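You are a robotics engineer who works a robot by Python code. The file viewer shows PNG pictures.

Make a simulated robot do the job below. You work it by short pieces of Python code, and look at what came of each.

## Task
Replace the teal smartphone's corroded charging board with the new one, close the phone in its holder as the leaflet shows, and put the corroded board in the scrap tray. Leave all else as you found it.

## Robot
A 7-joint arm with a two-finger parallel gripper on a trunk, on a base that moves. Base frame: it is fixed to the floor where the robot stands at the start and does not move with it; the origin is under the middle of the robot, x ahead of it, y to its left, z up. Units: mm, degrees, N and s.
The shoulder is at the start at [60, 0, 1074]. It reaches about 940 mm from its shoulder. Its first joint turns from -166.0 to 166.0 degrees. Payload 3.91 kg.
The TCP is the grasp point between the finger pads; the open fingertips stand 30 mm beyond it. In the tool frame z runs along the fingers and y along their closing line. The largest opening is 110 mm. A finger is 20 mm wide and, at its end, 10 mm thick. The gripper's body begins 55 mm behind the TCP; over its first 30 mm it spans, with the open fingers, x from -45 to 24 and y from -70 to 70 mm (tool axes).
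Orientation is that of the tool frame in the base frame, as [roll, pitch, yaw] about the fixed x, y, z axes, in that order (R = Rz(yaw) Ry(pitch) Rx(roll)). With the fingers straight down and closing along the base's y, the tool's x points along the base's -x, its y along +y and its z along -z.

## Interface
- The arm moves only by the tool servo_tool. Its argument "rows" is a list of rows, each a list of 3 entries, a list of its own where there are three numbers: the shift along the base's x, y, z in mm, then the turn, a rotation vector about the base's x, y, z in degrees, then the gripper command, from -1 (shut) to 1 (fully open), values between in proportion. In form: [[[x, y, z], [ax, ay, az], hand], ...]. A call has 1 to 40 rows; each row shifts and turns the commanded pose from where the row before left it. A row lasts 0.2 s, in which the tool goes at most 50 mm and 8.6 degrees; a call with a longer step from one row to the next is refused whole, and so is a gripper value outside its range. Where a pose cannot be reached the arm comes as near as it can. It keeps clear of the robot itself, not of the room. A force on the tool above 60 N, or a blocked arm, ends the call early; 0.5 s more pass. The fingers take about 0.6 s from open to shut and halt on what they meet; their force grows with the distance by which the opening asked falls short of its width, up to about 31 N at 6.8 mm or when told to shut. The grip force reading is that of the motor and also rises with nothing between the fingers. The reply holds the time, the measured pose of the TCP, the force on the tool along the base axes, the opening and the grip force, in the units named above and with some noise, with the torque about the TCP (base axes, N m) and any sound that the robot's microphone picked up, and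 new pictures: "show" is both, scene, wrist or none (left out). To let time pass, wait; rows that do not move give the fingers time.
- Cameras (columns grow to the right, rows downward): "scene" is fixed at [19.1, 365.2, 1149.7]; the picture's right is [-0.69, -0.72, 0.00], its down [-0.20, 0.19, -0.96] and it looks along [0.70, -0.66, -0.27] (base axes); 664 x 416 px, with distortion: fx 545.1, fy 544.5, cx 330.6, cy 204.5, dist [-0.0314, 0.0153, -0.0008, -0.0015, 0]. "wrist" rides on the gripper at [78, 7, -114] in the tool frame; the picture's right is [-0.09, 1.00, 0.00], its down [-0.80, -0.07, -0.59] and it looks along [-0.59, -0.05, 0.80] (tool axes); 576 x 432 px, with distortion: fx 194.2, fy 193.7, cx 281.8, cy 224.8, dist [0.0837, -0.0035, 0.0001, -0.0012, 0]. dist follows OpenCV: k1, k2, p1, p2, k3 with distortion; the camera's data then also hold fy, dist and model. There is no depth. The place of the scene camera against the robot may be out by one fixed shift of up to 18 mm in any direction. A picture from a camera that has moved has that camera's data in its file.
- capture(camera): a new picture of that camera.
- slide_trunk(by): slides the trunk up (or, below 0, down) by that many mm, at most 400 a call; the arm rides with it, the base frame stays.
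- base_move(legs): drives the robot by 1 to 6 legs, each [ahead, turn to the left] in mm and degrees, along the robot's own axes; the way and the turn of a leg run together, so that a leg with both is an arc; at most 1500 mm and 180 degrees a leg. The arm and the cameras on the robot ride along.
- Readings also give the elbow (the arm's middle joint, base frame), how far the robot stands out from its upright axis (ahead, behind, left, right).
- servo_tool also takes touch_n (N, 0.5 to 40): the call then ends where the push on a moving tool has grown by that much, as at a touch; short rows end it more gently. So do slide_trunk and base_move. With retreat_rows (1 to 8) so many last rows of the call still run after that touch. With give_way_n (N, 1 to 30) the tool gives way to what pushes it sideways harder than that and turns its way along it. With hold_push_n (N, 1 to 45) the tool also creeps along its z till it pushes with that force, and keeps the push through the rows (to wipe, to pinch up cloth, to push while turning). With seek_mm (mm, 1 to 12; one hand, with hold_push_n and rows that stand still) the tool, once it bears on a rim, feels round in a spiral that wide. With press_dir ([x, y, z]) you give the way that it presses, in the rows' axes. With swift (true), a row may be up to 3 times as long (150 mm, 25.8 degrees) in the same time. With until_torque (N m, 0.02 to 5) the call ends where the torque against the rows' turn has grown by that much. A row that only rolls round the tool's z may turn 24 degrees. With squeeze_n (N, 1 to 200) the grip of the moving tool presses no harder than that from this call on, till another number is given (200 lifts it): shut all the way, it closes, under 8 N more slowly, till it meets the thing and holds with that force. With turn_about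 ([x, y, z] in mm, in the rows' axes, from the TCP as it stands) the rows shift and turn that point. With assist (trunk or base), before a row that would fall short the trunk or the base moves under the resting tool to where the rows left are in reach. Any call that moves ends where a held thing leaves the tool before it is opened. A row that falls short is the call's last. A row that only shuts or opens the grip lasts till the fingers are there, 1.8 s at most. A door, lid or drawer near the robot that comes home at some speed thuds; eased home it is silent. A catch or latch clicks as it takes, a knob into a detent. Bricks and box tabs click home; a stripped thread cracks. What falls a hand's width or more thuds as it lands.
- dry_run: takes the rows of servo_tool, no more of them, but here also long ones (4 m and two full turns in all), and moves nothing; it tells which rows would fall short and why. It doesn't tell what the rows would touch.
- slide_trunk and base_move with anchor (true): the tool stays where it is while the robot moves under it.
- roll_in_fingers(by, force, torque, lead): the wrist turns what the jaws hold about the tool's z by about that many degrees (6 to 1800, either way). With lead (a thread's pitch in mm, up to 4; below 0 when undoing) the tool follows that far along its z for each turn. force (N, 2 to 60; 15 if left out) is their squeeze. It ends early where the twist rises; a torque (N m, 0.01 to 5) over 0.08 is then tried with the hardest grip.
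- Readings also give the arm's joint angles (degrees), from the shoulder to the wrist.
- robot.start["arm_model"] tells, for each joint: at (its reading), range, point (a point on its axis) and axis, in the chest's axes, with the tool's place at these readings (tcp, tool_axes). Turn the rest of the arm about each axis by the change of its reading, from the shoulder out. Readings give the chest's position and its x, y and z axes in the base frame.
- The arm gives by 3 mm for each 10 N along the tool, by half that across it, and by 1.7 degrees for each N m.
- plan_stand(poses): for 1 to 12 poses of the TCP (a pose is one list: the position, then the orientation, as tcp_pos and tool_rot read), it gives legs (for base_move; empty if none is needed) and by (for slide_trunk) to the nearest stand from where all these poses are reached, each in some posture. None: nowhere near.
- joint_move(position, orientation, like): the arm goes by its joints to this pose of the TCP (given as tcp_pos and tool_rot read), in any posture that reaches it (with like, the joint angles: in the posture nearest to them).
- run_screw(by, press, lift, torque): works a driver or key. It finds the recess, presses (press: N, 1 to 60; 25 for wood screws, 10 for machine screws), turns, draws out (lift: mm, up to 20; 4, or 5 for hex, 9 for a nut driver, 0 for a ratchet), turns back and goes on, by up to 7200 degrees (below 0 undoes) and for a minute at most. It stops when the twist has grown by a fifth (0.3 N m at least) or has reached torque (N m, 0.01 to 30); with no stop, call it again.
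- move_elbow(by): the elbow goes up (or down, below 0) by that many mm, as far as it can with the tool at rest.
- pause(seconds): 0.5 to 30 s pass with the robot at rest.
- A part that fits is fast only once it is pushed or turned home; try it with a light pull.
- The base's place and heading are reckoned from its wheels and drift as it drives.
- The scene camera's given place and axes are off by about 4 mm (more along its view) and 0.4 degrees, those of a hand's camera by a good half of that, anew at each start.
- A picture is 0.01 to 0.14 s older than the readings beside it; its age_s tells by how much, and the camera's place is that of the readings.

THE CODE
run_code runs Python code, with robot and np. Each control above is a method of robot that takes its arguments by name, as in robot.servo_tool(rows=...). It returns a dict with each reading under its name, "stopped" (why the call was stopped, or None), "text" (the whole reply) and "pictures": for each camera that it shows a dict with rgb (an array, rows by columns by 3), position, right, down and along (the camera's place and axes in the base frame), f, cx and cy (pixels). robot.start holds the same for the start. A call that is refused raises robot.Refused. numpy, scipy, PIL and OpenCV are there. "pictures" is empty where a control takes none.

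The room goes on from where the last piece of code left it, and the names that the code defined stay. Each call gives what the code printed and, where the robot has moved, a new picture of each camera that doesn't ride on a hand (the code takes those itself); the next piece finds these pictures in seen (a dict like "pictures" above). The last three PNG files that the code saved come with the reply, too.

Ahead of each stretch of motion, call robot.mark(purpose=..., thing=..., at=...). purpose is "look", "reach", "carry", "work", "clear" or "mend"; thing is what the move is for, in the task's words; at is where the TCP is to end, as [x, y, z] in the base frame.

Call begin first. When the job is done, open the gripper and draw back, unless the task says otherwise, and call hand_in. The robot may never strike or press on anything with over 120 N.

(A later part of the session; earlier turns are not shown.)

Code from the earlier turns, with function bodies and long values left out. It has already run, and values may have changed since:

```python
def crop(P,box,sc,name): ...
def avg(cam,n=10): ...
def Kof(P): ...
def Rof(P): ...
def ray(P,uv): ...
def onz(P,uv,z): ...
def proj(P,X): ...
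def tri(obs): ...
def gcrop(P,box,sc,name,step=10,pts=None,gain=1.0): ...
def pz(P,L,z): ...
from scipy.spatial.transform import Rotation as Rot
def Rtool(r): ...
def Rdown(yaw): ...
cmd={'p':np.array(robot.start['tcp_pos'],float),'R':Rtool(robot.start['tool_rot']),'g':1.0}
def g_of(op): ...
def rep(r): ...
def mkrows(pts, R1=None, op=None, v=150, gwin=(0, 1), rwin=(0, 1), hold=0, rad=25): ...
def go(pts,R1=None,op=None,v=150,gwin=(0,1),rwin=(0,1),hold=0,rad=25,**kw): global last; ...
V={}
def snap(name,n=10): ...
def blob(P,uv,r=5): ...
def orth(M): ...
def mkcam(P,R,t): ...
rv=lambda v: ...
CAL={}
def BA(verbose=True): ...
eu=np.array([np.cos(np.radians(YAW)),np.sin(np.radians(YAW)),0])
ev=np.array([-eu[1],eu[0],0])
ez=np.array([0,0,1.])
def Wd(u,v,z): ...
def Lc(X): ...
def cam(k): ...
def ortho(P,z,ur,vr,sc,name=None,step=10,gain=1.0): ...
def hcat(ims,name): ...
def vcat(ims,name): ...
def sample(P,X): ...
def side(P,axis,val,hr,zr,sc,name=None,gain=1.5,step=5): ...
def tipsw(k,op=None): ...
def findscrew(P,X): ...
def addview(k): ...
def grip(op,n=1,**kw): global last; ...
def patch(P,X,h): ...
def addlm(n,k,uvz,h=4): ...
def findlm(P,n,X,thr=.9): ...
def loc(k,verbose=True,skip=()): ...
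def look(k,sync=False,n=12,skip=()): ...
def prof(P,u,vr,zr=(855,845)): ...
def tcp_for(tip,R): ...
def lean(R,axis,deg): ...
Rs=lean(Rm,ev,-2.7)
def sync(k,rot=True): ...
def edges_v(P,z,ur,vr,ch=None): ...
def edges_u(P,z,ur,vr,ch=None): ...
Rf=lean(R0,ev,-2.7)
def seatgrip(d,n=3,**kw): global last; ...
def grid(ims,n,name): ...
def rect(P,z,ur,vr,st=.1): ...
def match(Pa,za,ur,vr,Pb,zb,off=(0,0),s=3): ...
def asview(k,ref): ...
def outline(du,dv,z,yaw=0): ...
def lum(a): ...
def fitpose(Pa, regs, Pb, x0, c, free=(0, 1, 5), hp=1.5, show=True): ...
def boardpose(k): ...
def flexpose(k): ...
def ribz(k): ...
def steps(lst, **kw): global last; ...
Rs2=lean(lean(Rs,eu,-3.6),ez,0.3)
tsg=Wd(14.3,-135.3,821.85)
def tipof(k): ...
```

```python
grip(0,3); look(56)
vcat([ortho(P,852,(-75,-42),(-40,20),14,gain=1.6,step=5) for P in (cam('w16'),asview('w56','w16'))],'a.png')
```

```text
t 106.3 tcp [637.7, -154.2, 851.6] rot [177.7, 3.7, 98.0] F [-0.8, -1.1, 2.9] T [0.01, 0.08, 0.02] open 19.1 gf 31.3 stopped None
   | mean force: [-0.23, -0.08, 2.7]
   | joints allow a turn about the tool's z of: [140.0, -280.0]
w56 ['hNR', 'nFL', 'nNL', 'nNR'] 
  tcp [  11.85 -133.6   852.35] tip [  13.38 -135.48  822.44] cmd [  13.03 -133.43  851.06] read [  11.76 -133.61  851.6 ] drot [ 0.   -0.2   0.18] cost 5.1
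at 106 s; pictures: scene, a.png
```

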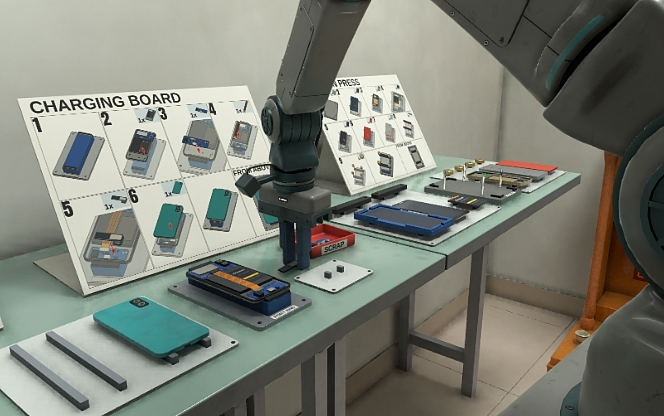

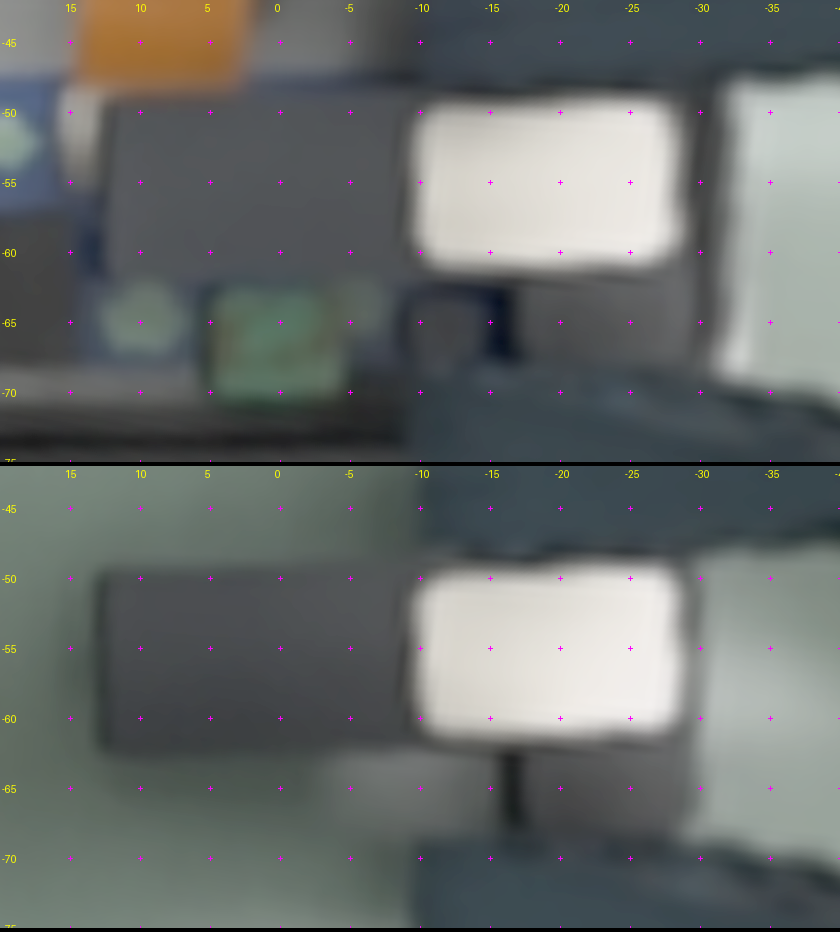

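```python
cmd['R']=Rot.from_rotvec([0,-.2,.18],degrees=True)*Rs2
Rs3=lean(lean(Rs,ev,-.15),ez,-0.7)
tsi=Wd(-58.2,-20.1,850.8)
robot.mark(purpose='carry',thing="speaker over the charging board",at=tcp_for(tsi,Rs3).tolist())
go([cmd['p']+44*ez,tcp_for(tsi+15*ez,Rs3),tcp_for(tsi+4.5*ez,Rs3)],Rs3,v=65,hold=3,rad=14,rwin=(.08,.8))
look(57)
dzs=tipof(57)[2]-850.8
vcat([ortho(cam('w16'),852,(-75,-42),(-40,20),14,gain=1.8,step=5),ortho(cam('w57'),852+dzs,(-75,-42),(-40,20),14,gain=1.8,step=5)],'a.png')
vcat([side(cam(k),'u',-62.2,(-30,30),(843,866),16,gain=1.8,step=2) for k in ('s16','s57')],'c.png')
```

```text
t 109.8 tcp [550.0, -50.7, 884.3] rot [177.6, 0.3, 96.7] F [0.0, -0.2, -0.6] T [-0.04, -0.01, 0.01] open 19.1 gf 30.7 stopped None
   | mean force: [-0.06, -0.06, 0.25]
   | joints allow a turn about the tool's z of: [150.0, -300.0]
   aim [552.09 -50.93 885.26] err [-2.09  0.23 -0.96] rerr [-0.35  0.41 -0.07]
w57 ['hFL', 'hNL', 'pL1', 'pL2', 'pS1', 'pS2', 'pS3', 'pT', 'pY1', 'pY2'] 
  tcp [-61.37 -19.5  884.9 ] tip [-60.23 -19.6  854.93] cmd [-59.69 -20.08 885.26] read [-61.74 -19.59 884.3 ] drot [-0.23  0.66 -0.18] cost 8.5
at 110 s; pictures: scene, a.png, c.png
```

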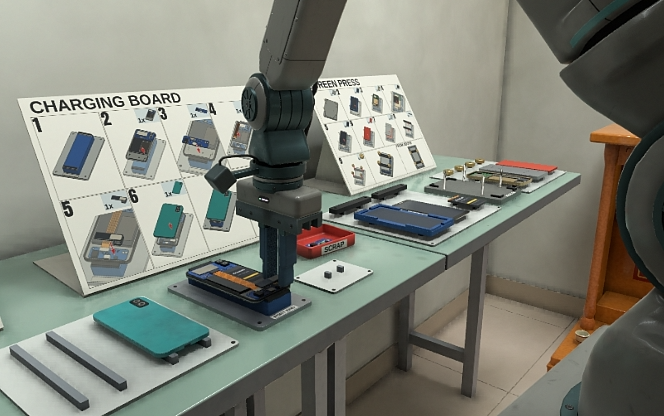

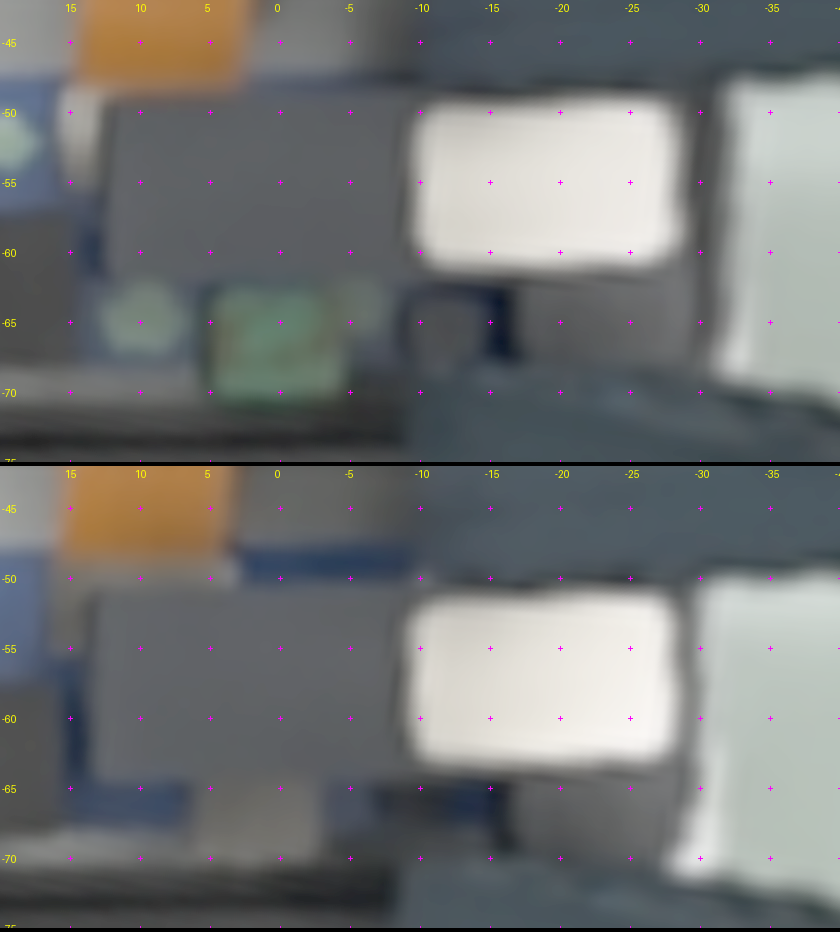

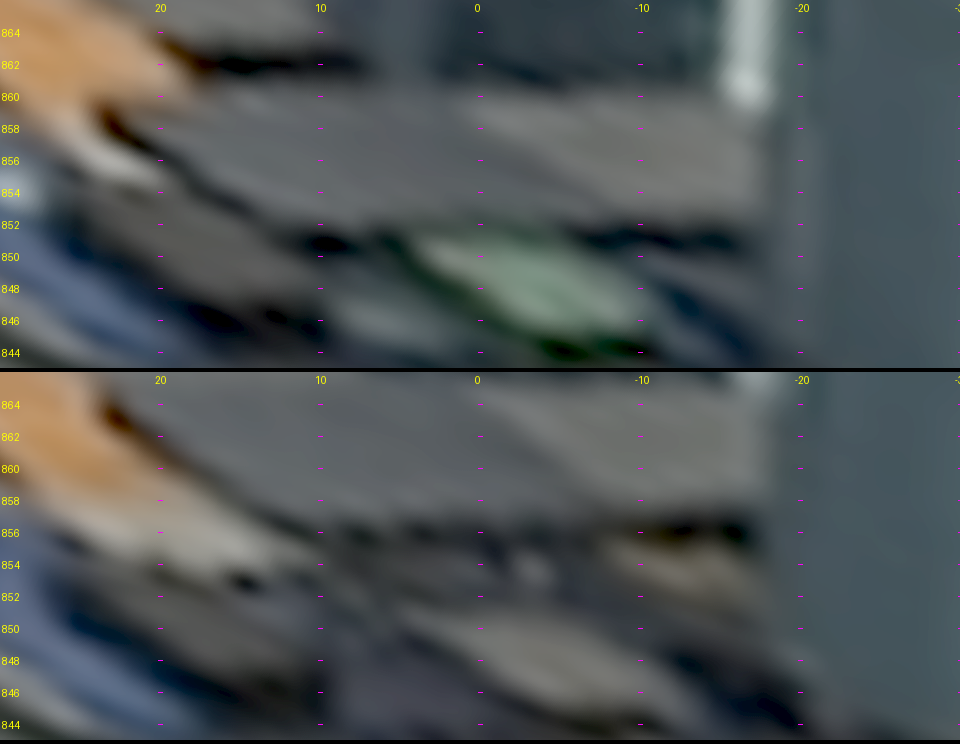

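```python
vcat([ortho(P,852,(-72,-44),(-40,20),12,gain=1.8,step=5) for P in (cam('w16'),asview('w56','w16'),asview('w57','w16'))],'a.png')
def spk(k):
    R0_,p0=CAL['T']['w16']; R1,p1=CAL['T'][k]
    X=np.array([Wd(u,v,852) for u,v in [(-48.4,12.5),(-62.2,12.5),(-62.2,0),(-62.2,-10),(-62.2,-17),(-48.4,0),(-48.4,-10),(-48.4,-20),(-48.4,-29)]])
    return (X-p0)@R0_@R1.T+p1
gcrop(V['s57'],(245,262,300,298),22,'b.png',gain=1.8,step=5,pts=proj(cam('s57'),np.r_[spk('w57'),tipsw('w57',20)]))
gcrop(V['s16'],(245,262,300,298),22,'c.png',gain=1.8,step=5,pts=proj(cam('s57'),np.r_[spk('w16'),tipsw('w16',20)]))
```

```text
at 110 s; pictures: a.png, b.png, c.png
```

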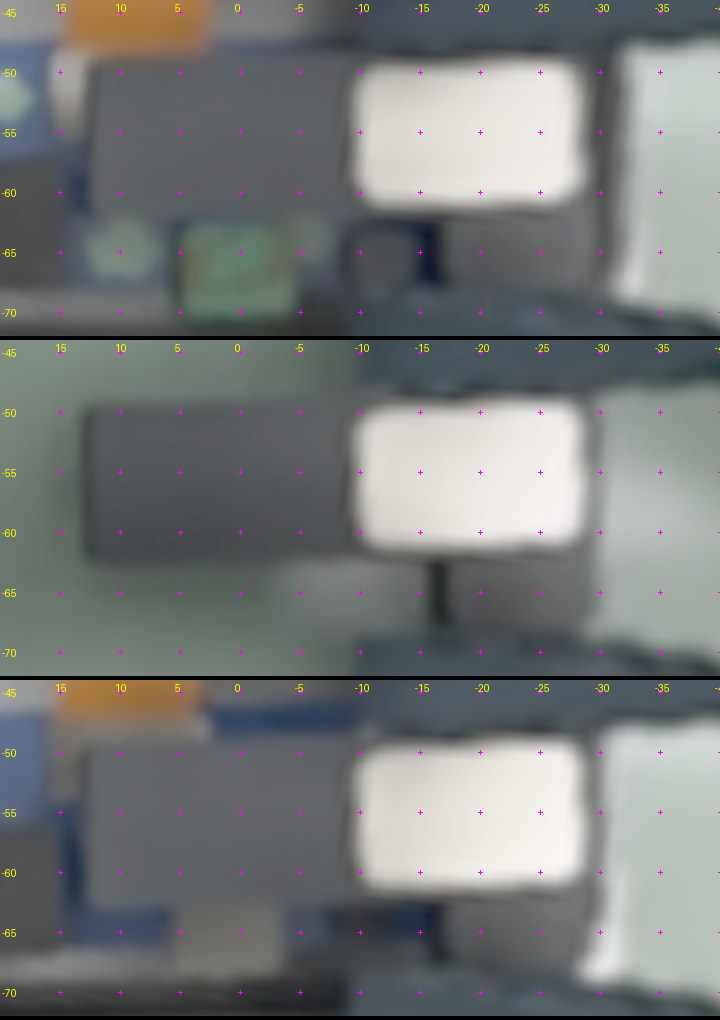

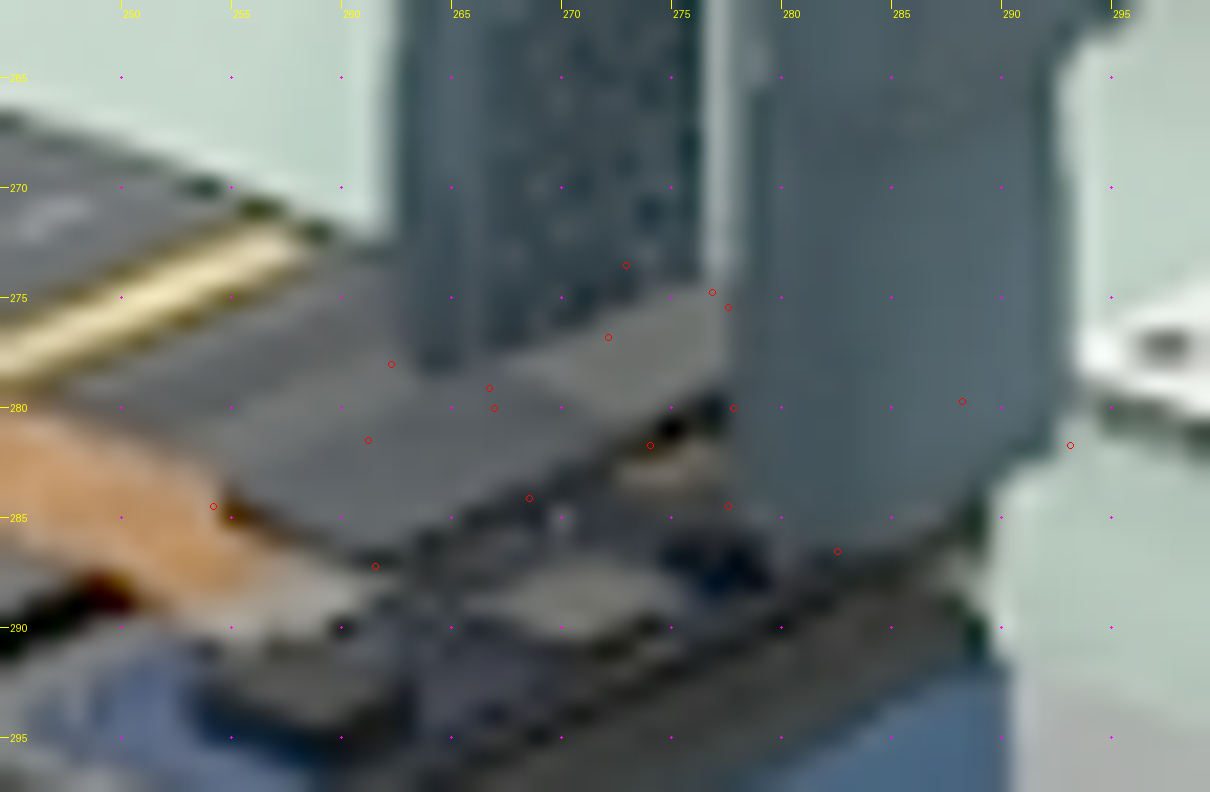

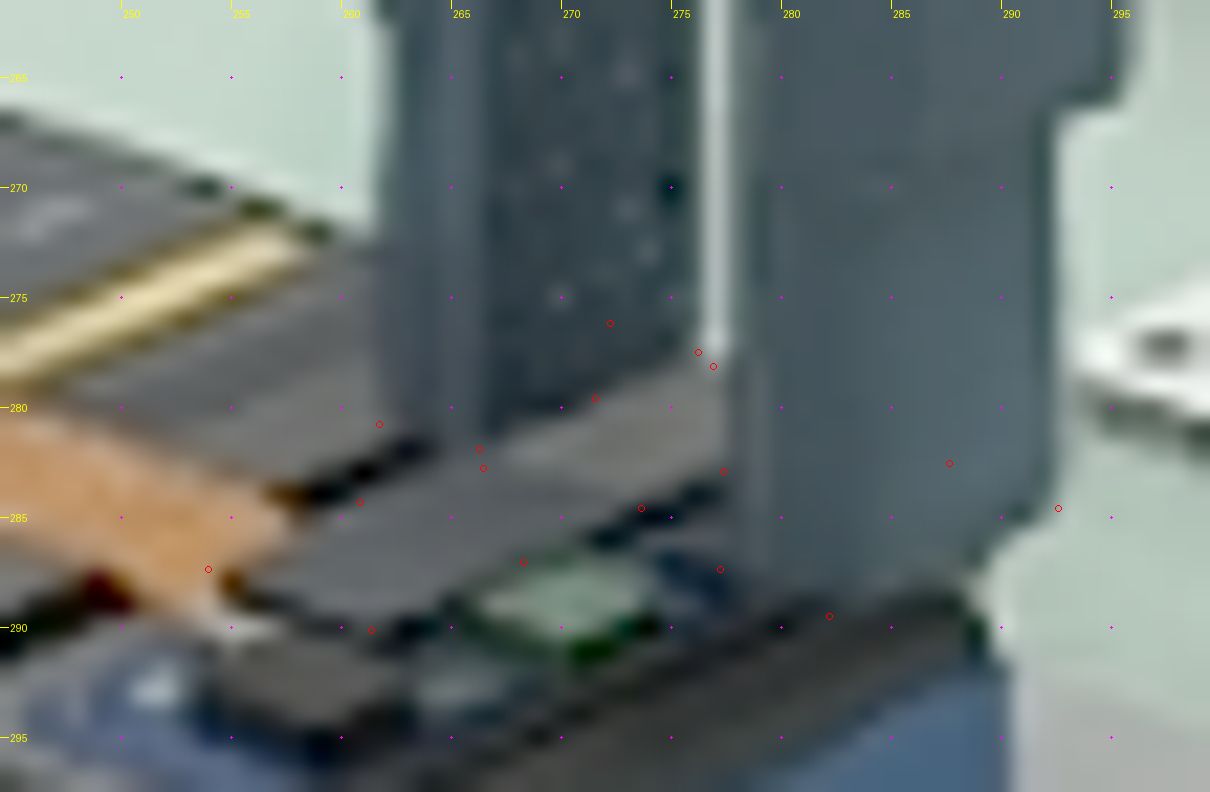

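```python
R57=Rot.from_matrix(CAL['T']['w57'][0]); p57=CAL['T']['w57'][1]
Rs4=lean(lean(Rs,ev,0.0),ez,-1.45)
cmd['R']=Rot.from_rotvec(np.array([-.28,.55,-.15])*.8,degrees=True)*Rs3
cmd['p']=cmd['p']+(p57-cmd['p'])*.8
tsi=Wd(-58.25,-21.05,850.05)
go([tcp_for(tsi+3.5*ez,Rs4),tcp_for(tsi+1.2*ez,Rs4)],Rs4,v=5,hold=3,rad=1)
look(58)
def spkpose(k,extra=1.3,dz=None):
    dz=tipof(k)[2]-850.02+extra if dz is None else dz
    def f(P,dz):
        w=[.3,.6,.1]
        e=edges_v(P,852.3+dz,(-58,-52),(-30,-7),w); v=(max(e,key=lambda q:q[1])[0]+min(e,key=lambda q:q[1])[0])/2
        us=[]
        for vr in ((-16,-12),(-26,-22)):
            e=edges_u(P,852.3+dz,(-64,-46),vr,w); us.append((max(e,key=lambda q:q[1])[0]+min(e,key=lambda q:q[1])[0])/2)
        return np.array([np.mean(us),v,np.degrees((us[1]-us[0])/10)])
    d=f(cam('w%d'%k),dz)-(f(cam('w16'),0)+f(cam('w15'),0))/2; print('speaker du,dv,yaw',d,'dz',dz)
    vcat([ortho(cam('w16'),852,(-75,-42),(-40,20),14,gain=1.8,step=5),ortho(cam('w%d'%k),852+dz,(-75,-42),(-40,20),14,gain=1.8,step=5)],'a.png')
spkpose(58)
```

```text
t 111.5 tcp [552.7, -52.1, 881.2] rot [177.3, 0.0, 96.2] F [0.3, -0.2, -0.6] T [-0.01, 0.02, 0.01] open 19.1 gf 31.0 stopped None
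   | mean force: [-0.58, -0.03, -0.05]
   | joints allow a turn about the tool's z of: [150.0, -300.0]
   aim [552.24 -51.85 881.22] err [ 0.46 -0.25 -0.02] rerr [-0.    0.    0.18]
w58 ['hFL', 'hNL', 'pL1', 'pL2', 'pS1', 'pS2', 'pS3', 'pT', 'pY1', 'pY2'] 
  tcp [-59.15 -21.13 881.26] tip [-57.84 -21.13 851.28] cmd [-59.66 -21.01 881.22] read [-59.24 -21.32 881.2 ] drot [0.03 0.2  0.11] cost 5.2
speaker du,dv,yaw [ 0.43 -0.3   0.29] dz 2.5644042634365176
at 112 s; pictures: scene, a.png
```

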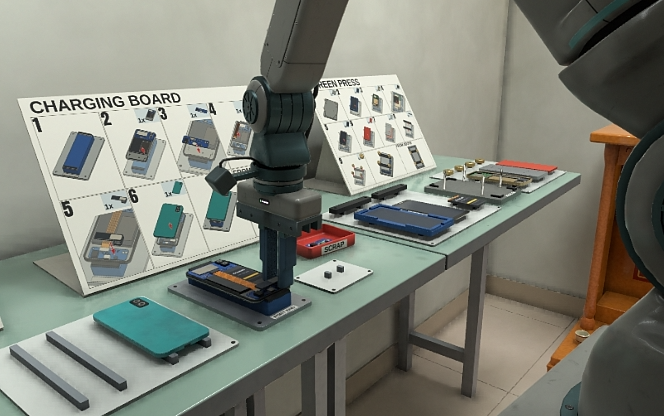

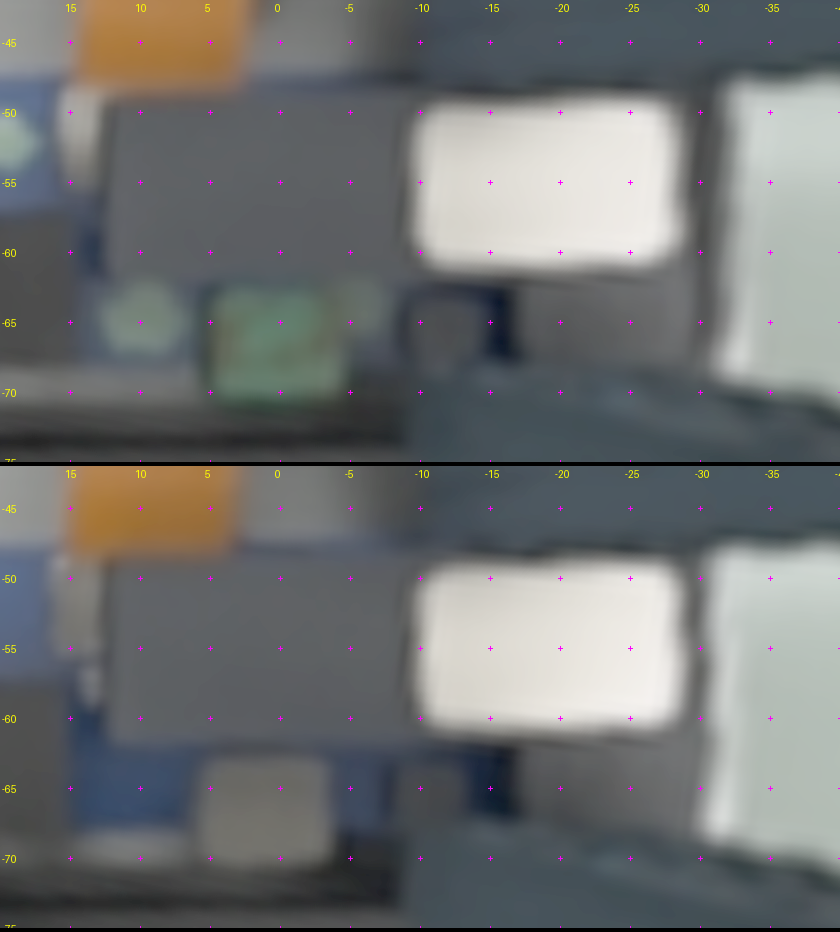

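```python
steps([(-0.3*eu+0.25*ev-0.5*ez,None),(-0.7*ez,None),(-0.7*ez,None),(0,None),(0,None),(0,None)])
look(59); spkpose(59)
vcat([side(cam(k),'u',-62.2,(-30,30),(843,866),16,gain=1.8,step=2) for k in ('s16','s59')],'c.png')
```

```text
t 112.8 tcp [552.6, -52.2, 881.0] rot [177.2, -0.1, 96.2] F [0.5, 0.7, 4.9] T [0.07, 0.03, -0.03] open 19.2 gf 31.0 stopped None
   | mean force: [1.13, 1.14, 4.91]
   | joints allow a turn about the tool's z of: [150.0, -300.0]
w59 ['hFL', 'hNL', 'pL1', 'pL2', 'pS1', 'pS2', 'pS3', 'pT', 'pY1', 'pY2'] 
  tcp [-59.29 -21.19 880.92] tip [-57.9  -21.16 850.95] cmd [-59.96 -20.76 879.32] read [-59.35 -21.41 881.  ] drot [0.12 0.06 0.12] cost 5.6
speaker du,dv,yaw [ 0.35 -0.3   1.15] dz 2.2344559492885763
at 113 s; pictures: scene, a.png, c.png
```

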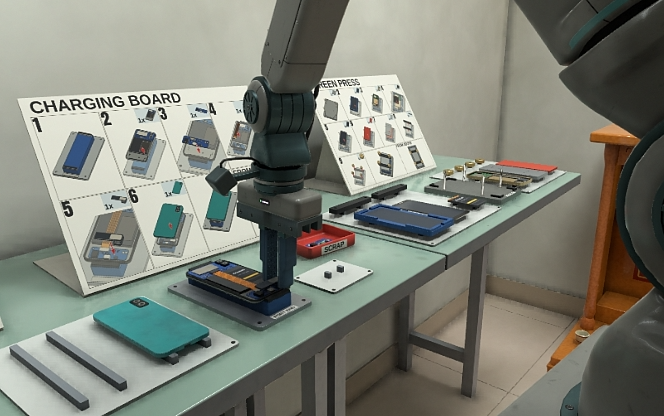

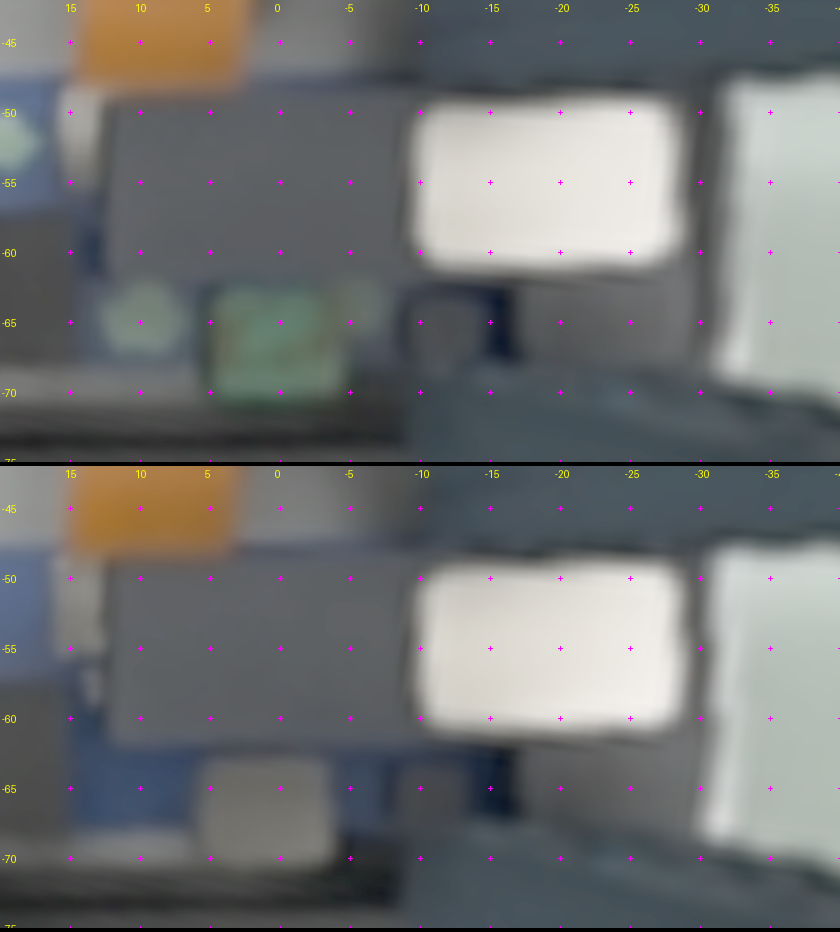

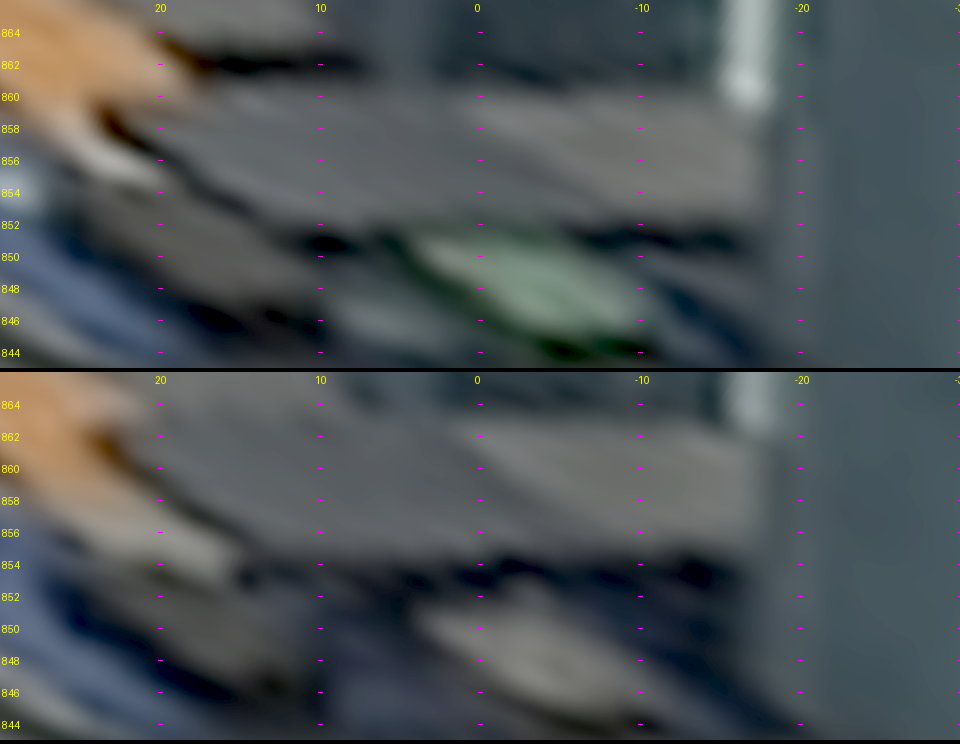

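```python
steps([(1.5*ez,None),(-0.2*eu,None),(0,None),(0,None),(0,None)])
look(60); spkpose(60)
```

```text
t 113.9 tcp [552.6, -52.2, 881.2] rot [177.3, 0.0, 96.2] F [0.2, 0.2, 0.7] T [-0.01, -0.01, 0.0] open 18.9 gf 30.5 stopped None
   | mean force: [-0.11, 0.08, 0.74]
   | joints allow a turn about the tool's z of: [150.0, -300.0]
w60 ['hFL', 'hNL', 'pL1', 'pL2', 'pS1', 'pS2', 'pS3', 'pT', 'pY1', 'pY2'] 
  tcp [-59.25 -21.17 881.17] tip [-57.92 -21.17 851.2 ] cmd [-60.16 -20.76 880.82] read [-59.35 -21.41 881.2 ] drot [0.03 0.17 0.08] cost 4.6
speaker du,dv,yaw [ 0.4 -0.3  0. ] dz 2.483331270264716
at 114 s; pictures: scene, a.png
```

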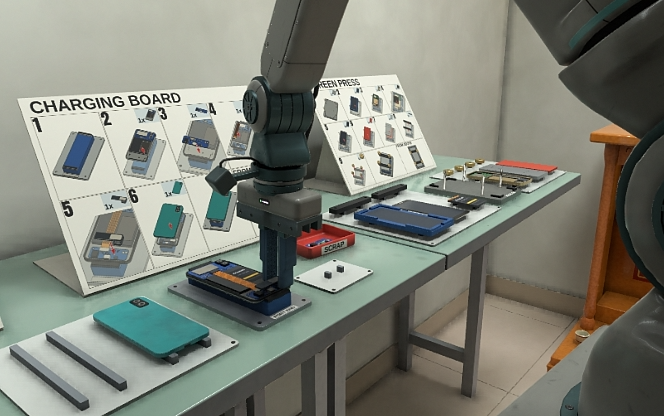

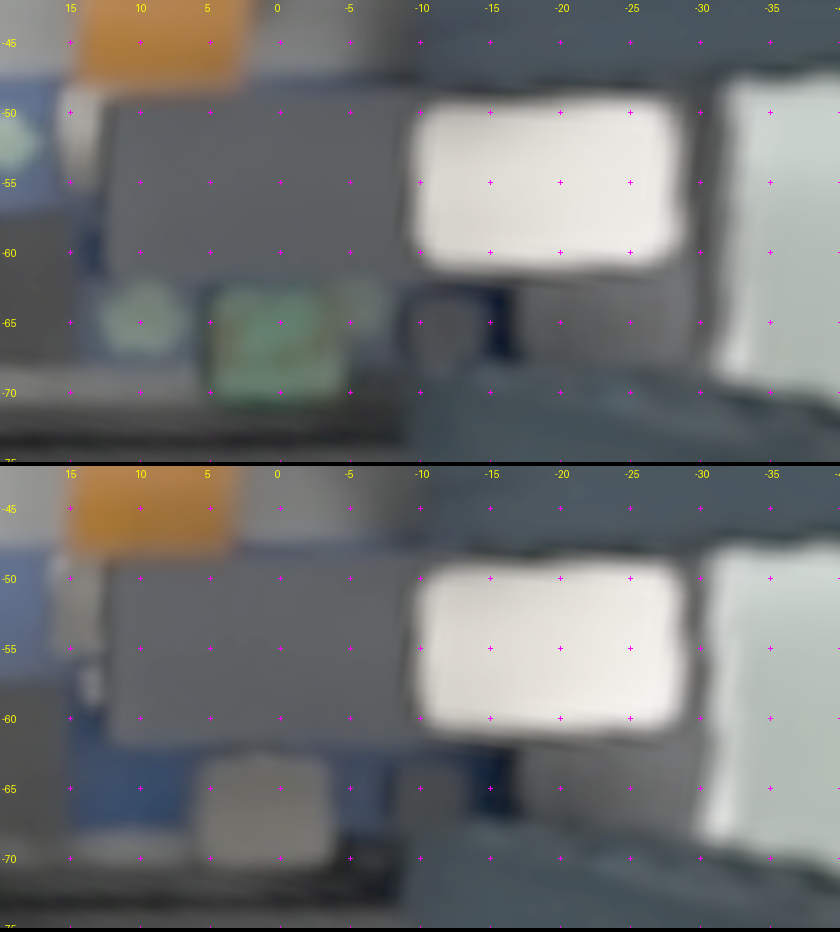

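```python
steps([(0.5*ez-0.25*eu,None),(0,None),(0,None),(0,None)])
look(61); spkpose(61)
```

```text
t 114.8 tcp [552.0, -53.7, 880.7] rot [177.3, 0.0, 96.2] F [0.2, 0.3, 1.1] T [0.01, 0.0, 0.03] open 18.9 gf 30.5 stopped None
   | mean force: [0.28, 0.38, 0.43]
   | joints allow a turn about the tool's z of: [150.0, -300.0]
w61 ['hFL', 'hNL', 'pL1', 'pL2', 'pS1', 'pS2', 'pS3', 'pT', 'pY1', 'pY2'] 
  tcp [-60.   -21.58 881.11] tip [-58.66 -21.6  851.14] cmd [-60.41 -20.76 881.32] read [-60.14 -22.82 880.7 ] drot [0.01 0.14 0.1 ] cost 4.3
speaker du,dv,yaw [-0.42 -0.7   0.86] dz 2.4234600713918324
at 115 s; pictures: scene, a.png
```

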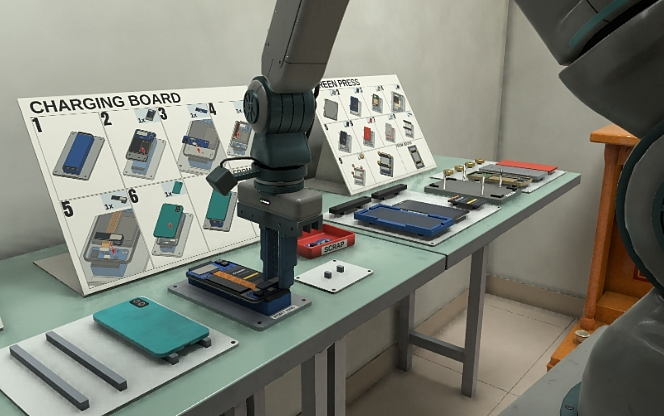

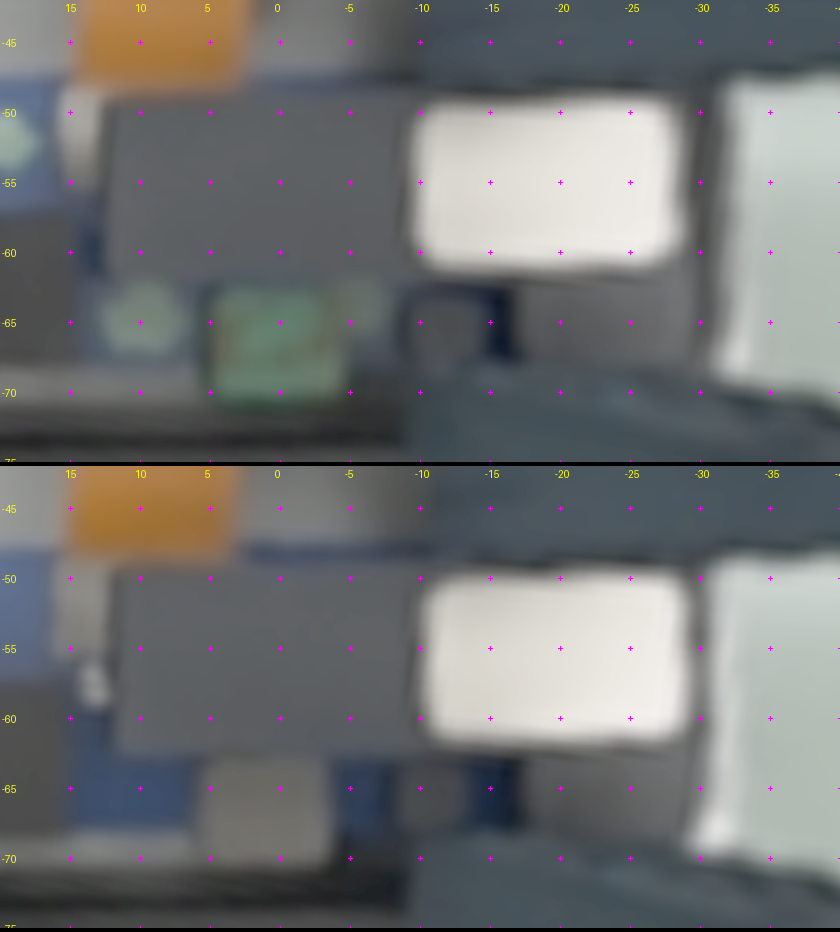

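```python
steps([(-0.6*ez+0.3*ev,None),(-0.5*ez+0.15*ev,None),(0,None),(0.15*eu,None),(0,None),(0,None)])
look(62); spkpose(62)
```

```text
t 116.1 tcp [551.5, -53.1, 879.7] rot [177.3, 0.0, 96.0] F [-0.4, -0.6, 1.7] T [-0.04, 0.0, -0.01] open 18.9 gf 31.3 stopped None
   | mean force: [0.03, -1.0, 0.7]
   | joints allow a turn about the tool's z of: [150.0, -300.0]
w62 ['hFL', 'hNL', 'pL1', 'pL2', 'pS1', 'pS2', 'pS3', 'pT', 'pY1', 'pY2'] 
  tcp [-59.98 -20.57 880.16] tip [-58.65 -20.6  850.19] cmd [-60.26 -20.31 880.22] read [-60.56 -22.16 879.7 ] drot [-0.02  0.14  0.08] cost 3.9
speaker du,dv,yaw [-0.35  0.3   0.  ] dz 1.4650271576846763
at 116 s; pictures: scene, a.png
```

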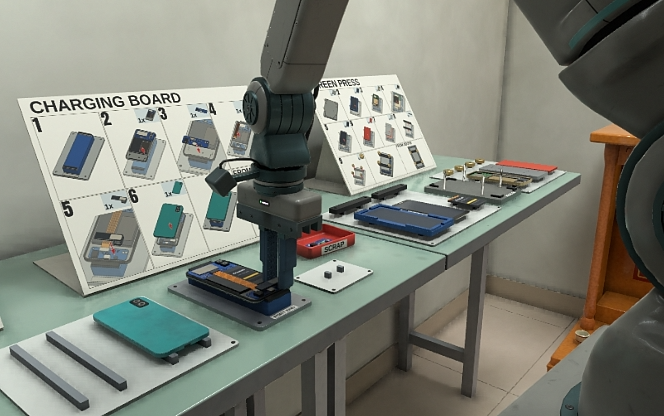

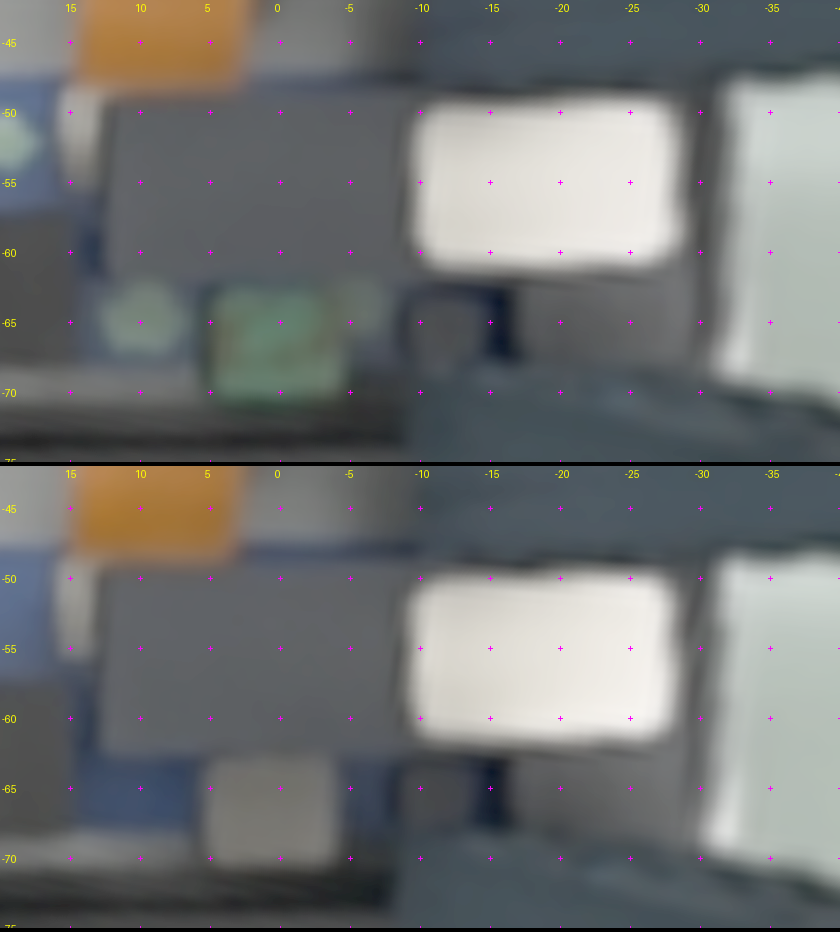

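```python
steps([(0.45*eu-0.25*ev+0.1*ez,None),(0,None),(0,None),(0,None)])
look(63); spkpose(63)
```

```text
t 117.0 tcp [551.6, -53.1, 879.7] rot [177.3, -0.1, 96.2] F [-1.8, 0.3, 2.5] T [0.02, 0.02, 0.0] open 18.9 gf 31.1 stopped None
   | mean force: [-2.04, 0.15, 2.9]
   | joints allow a turn about the tool's z of: [150.0, -300.0]
w63 ['hFL', 'hNL', 'pL1', 'pL2', 'pS1', 'pS2', 'pS3', 'pT', 'pY1', 'pY2'] 
  tcp [-59.91 -20.62 880.12] tip [-58.59 -20.61 850.15] cmd [-59.81 -20.56 880.32] read [-60.46 -22.17 879.7 ] drot [0.05 0.18 0.16] cost 3.4
speaker du,dv,yaw [-0.3  0.3 -0. ] dz 1.430291350064681
at 117 s; pictures: scene, a.png
```

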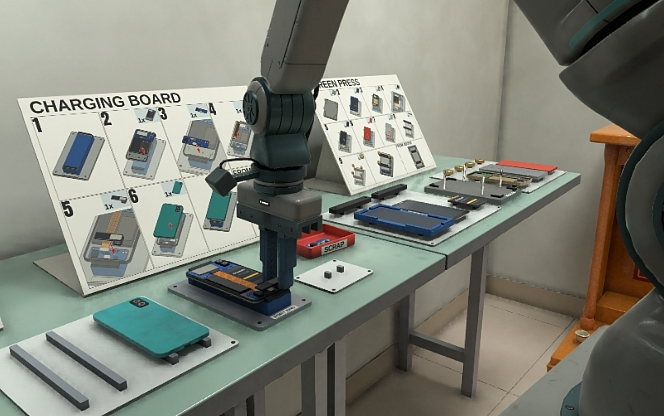

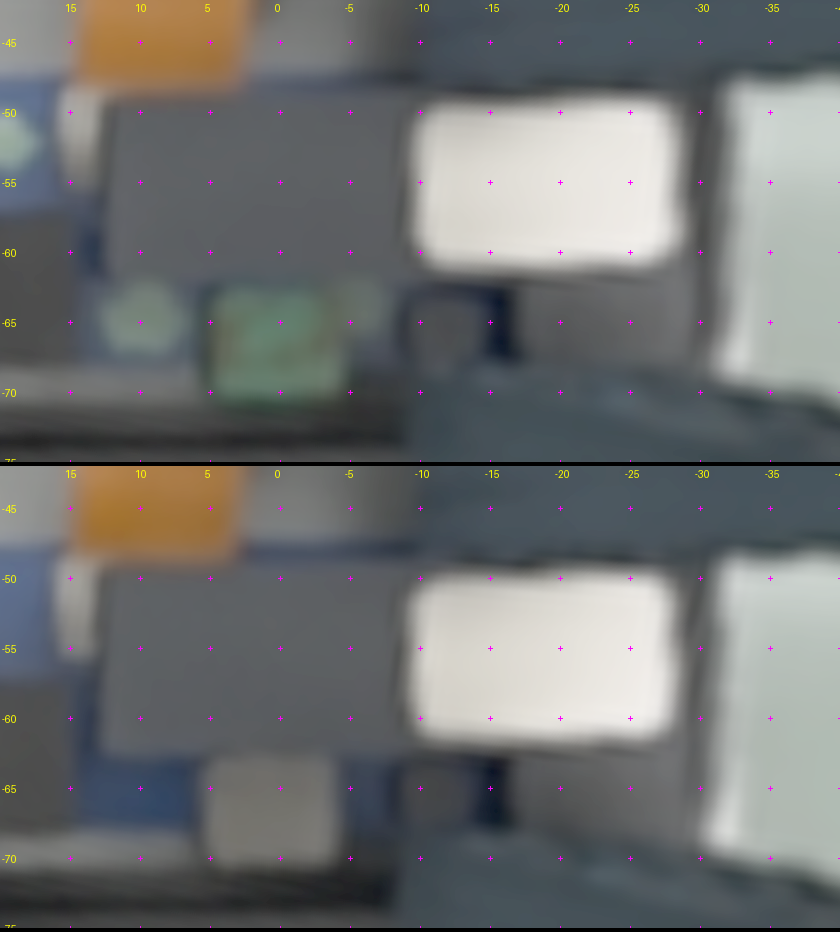

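```python
steps([(0.4*ez,None),(0,23),(0,None),(0,None)])
look(64); spkpose(64,dz=0.2)
vcat([side(cam(k),'u',-62.2,(-30,30),(843,866),16,gain=1.8,step=2) for k in ('s15','s64')],'c.png')
```

```text
t 118.1 tcp [551.7, -53.1, 879.8] rot [177.3, -0.1, 96.2] F [-0.8, 0.9, 1.2] T [-0.03, 0.0, 0.0] open 23.4 gf 0.6 stopped None
   | mean force: [0.16, 0.07, 0.51]
   | joints allow a turn about the tool's z of: [150.0, -300.0]
w64 ['hFL', 'hNL', 'pL1', 'pL2', 'pS1', 'pS2', 'pS3', 'pT', 'pY1', 'pY2'] 
  tcp [-59.85 -20.51 880.18] tip [-58.51 -20.52 850.21] cmd [-59.81 -20.56 880.72] read [-60.36 -22.19 879.8 ] drot [0.03 0.15 0.15] cost 3.3
speaker du,dv,yaw [-0.73 -0.7   0.29] dz 0.2
at 118 s; pictures: scene, a.png, c.png
```

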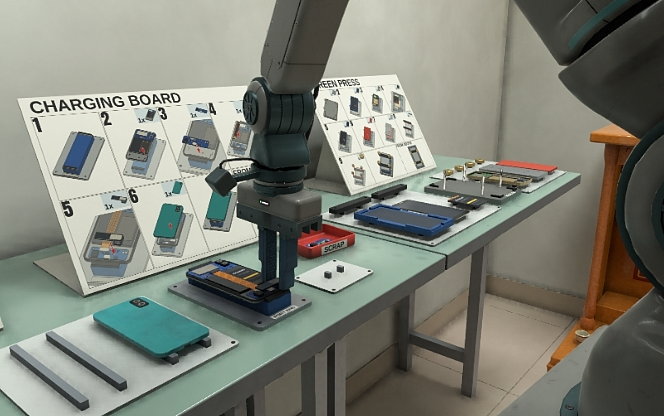

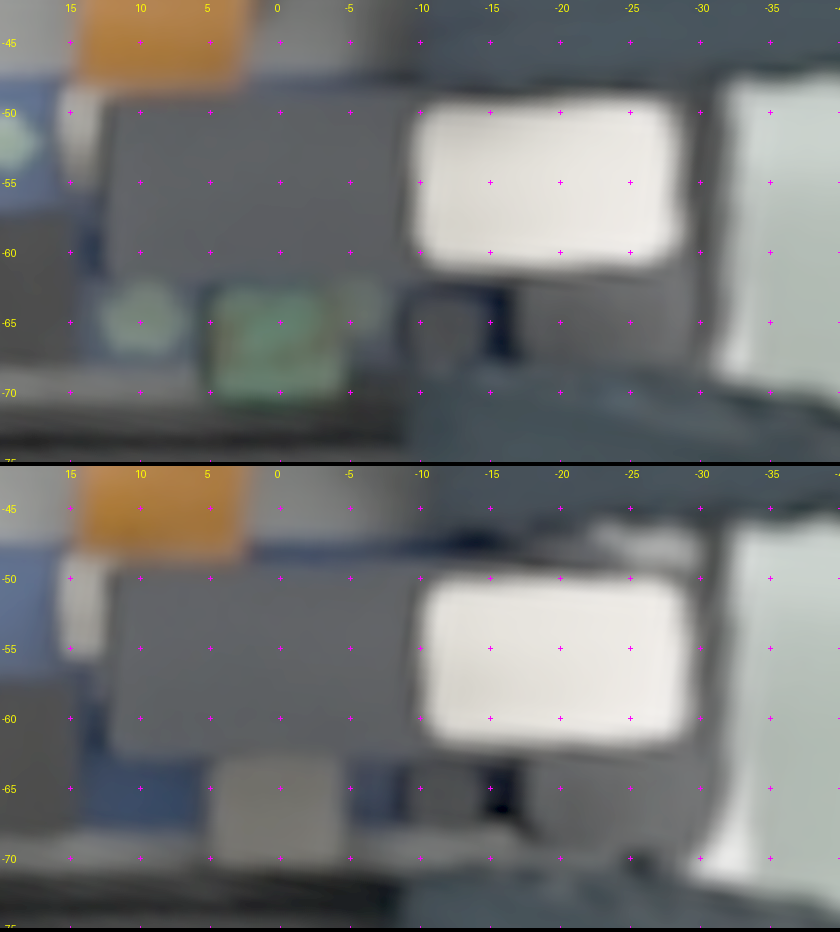

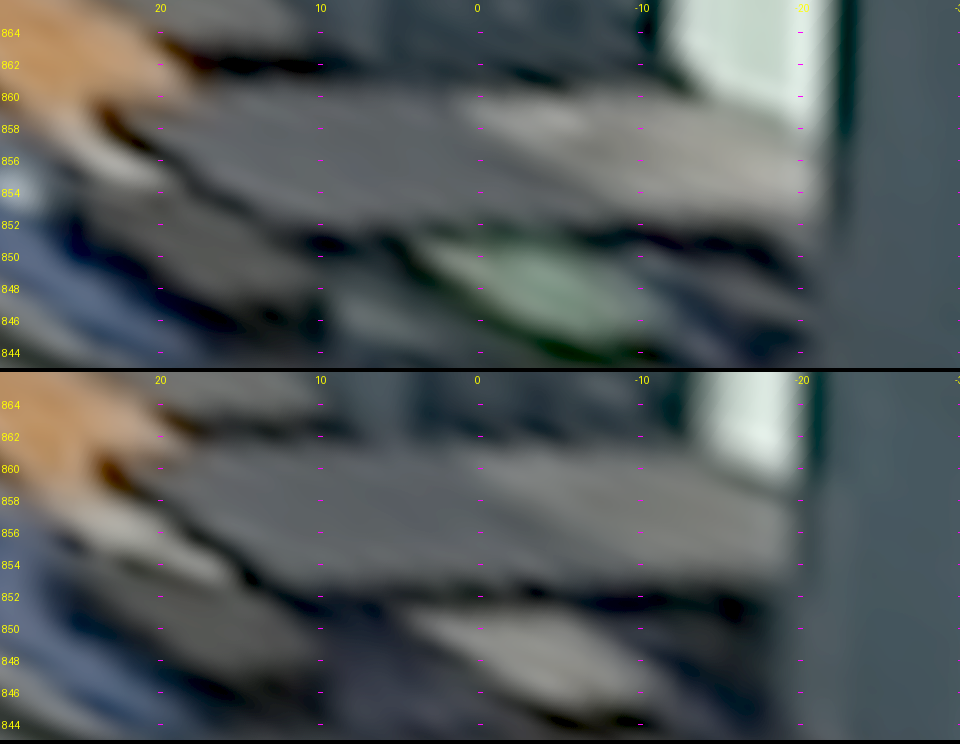

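```python
robot.mark(purpose='work',thing="speaker over the charging board",at=tcp_for(Wd(-58.3,-26.3,850.3),Rs4).tolist())
cmd['p']=tcp_for(Wd(-58.4,-20.55,850.35),Rs4)
go([tcp_for(Wd(-58.35,-21.3,851.6),Rs4),tcp_for(Wd(-58.35,-26.3,851.8),Rs4)],v=7,hold=3,rad=.6)
look(65); spkpose(65,dz=1.4)
vcat([side(cam(k),'u',-62.2,(-30,30),(843,866),16,gain=1.8,step=2) for k in ('s15','s65')],'c.png')
```

```text
t 119.8 tcp [552.5, -58.1, 882.7] rot [177.3, -0.1, 96.2] F [1.3, -0.1, 0.1] T [-0.01, -0.02, 0.01] open 23.0 gf 0.1 stopped None
   | mean force: [0.14, 0.05, 0.1]
   | joints allow a turn about the tool's z of: [150.0, -300.0]
   aim [552.83 -57.07 881.77] err [-0.33 -1.03  0.93] rerr [0.1  0.01 0.18]
w65 ['hFL', 'hNL', 'pL1', 'pL2', 'pS1', 'pS2', 'pS3', 'pT', 'pY1', 'pY2'] 
  tcp [-58.97 -26.77 882.31] tip [-57.63 -26.76 852.34] cmd [-59.76 -26.26 881.77] read [-60.22 -27.25 882.7 ] drot [0.07 0.15 0.13] cost 4.6
speaker du,dv,yaw [-0.17 -0.1  -0.29] dz 1.4
at 120 s; pictures: scene, a.png, c.png
```

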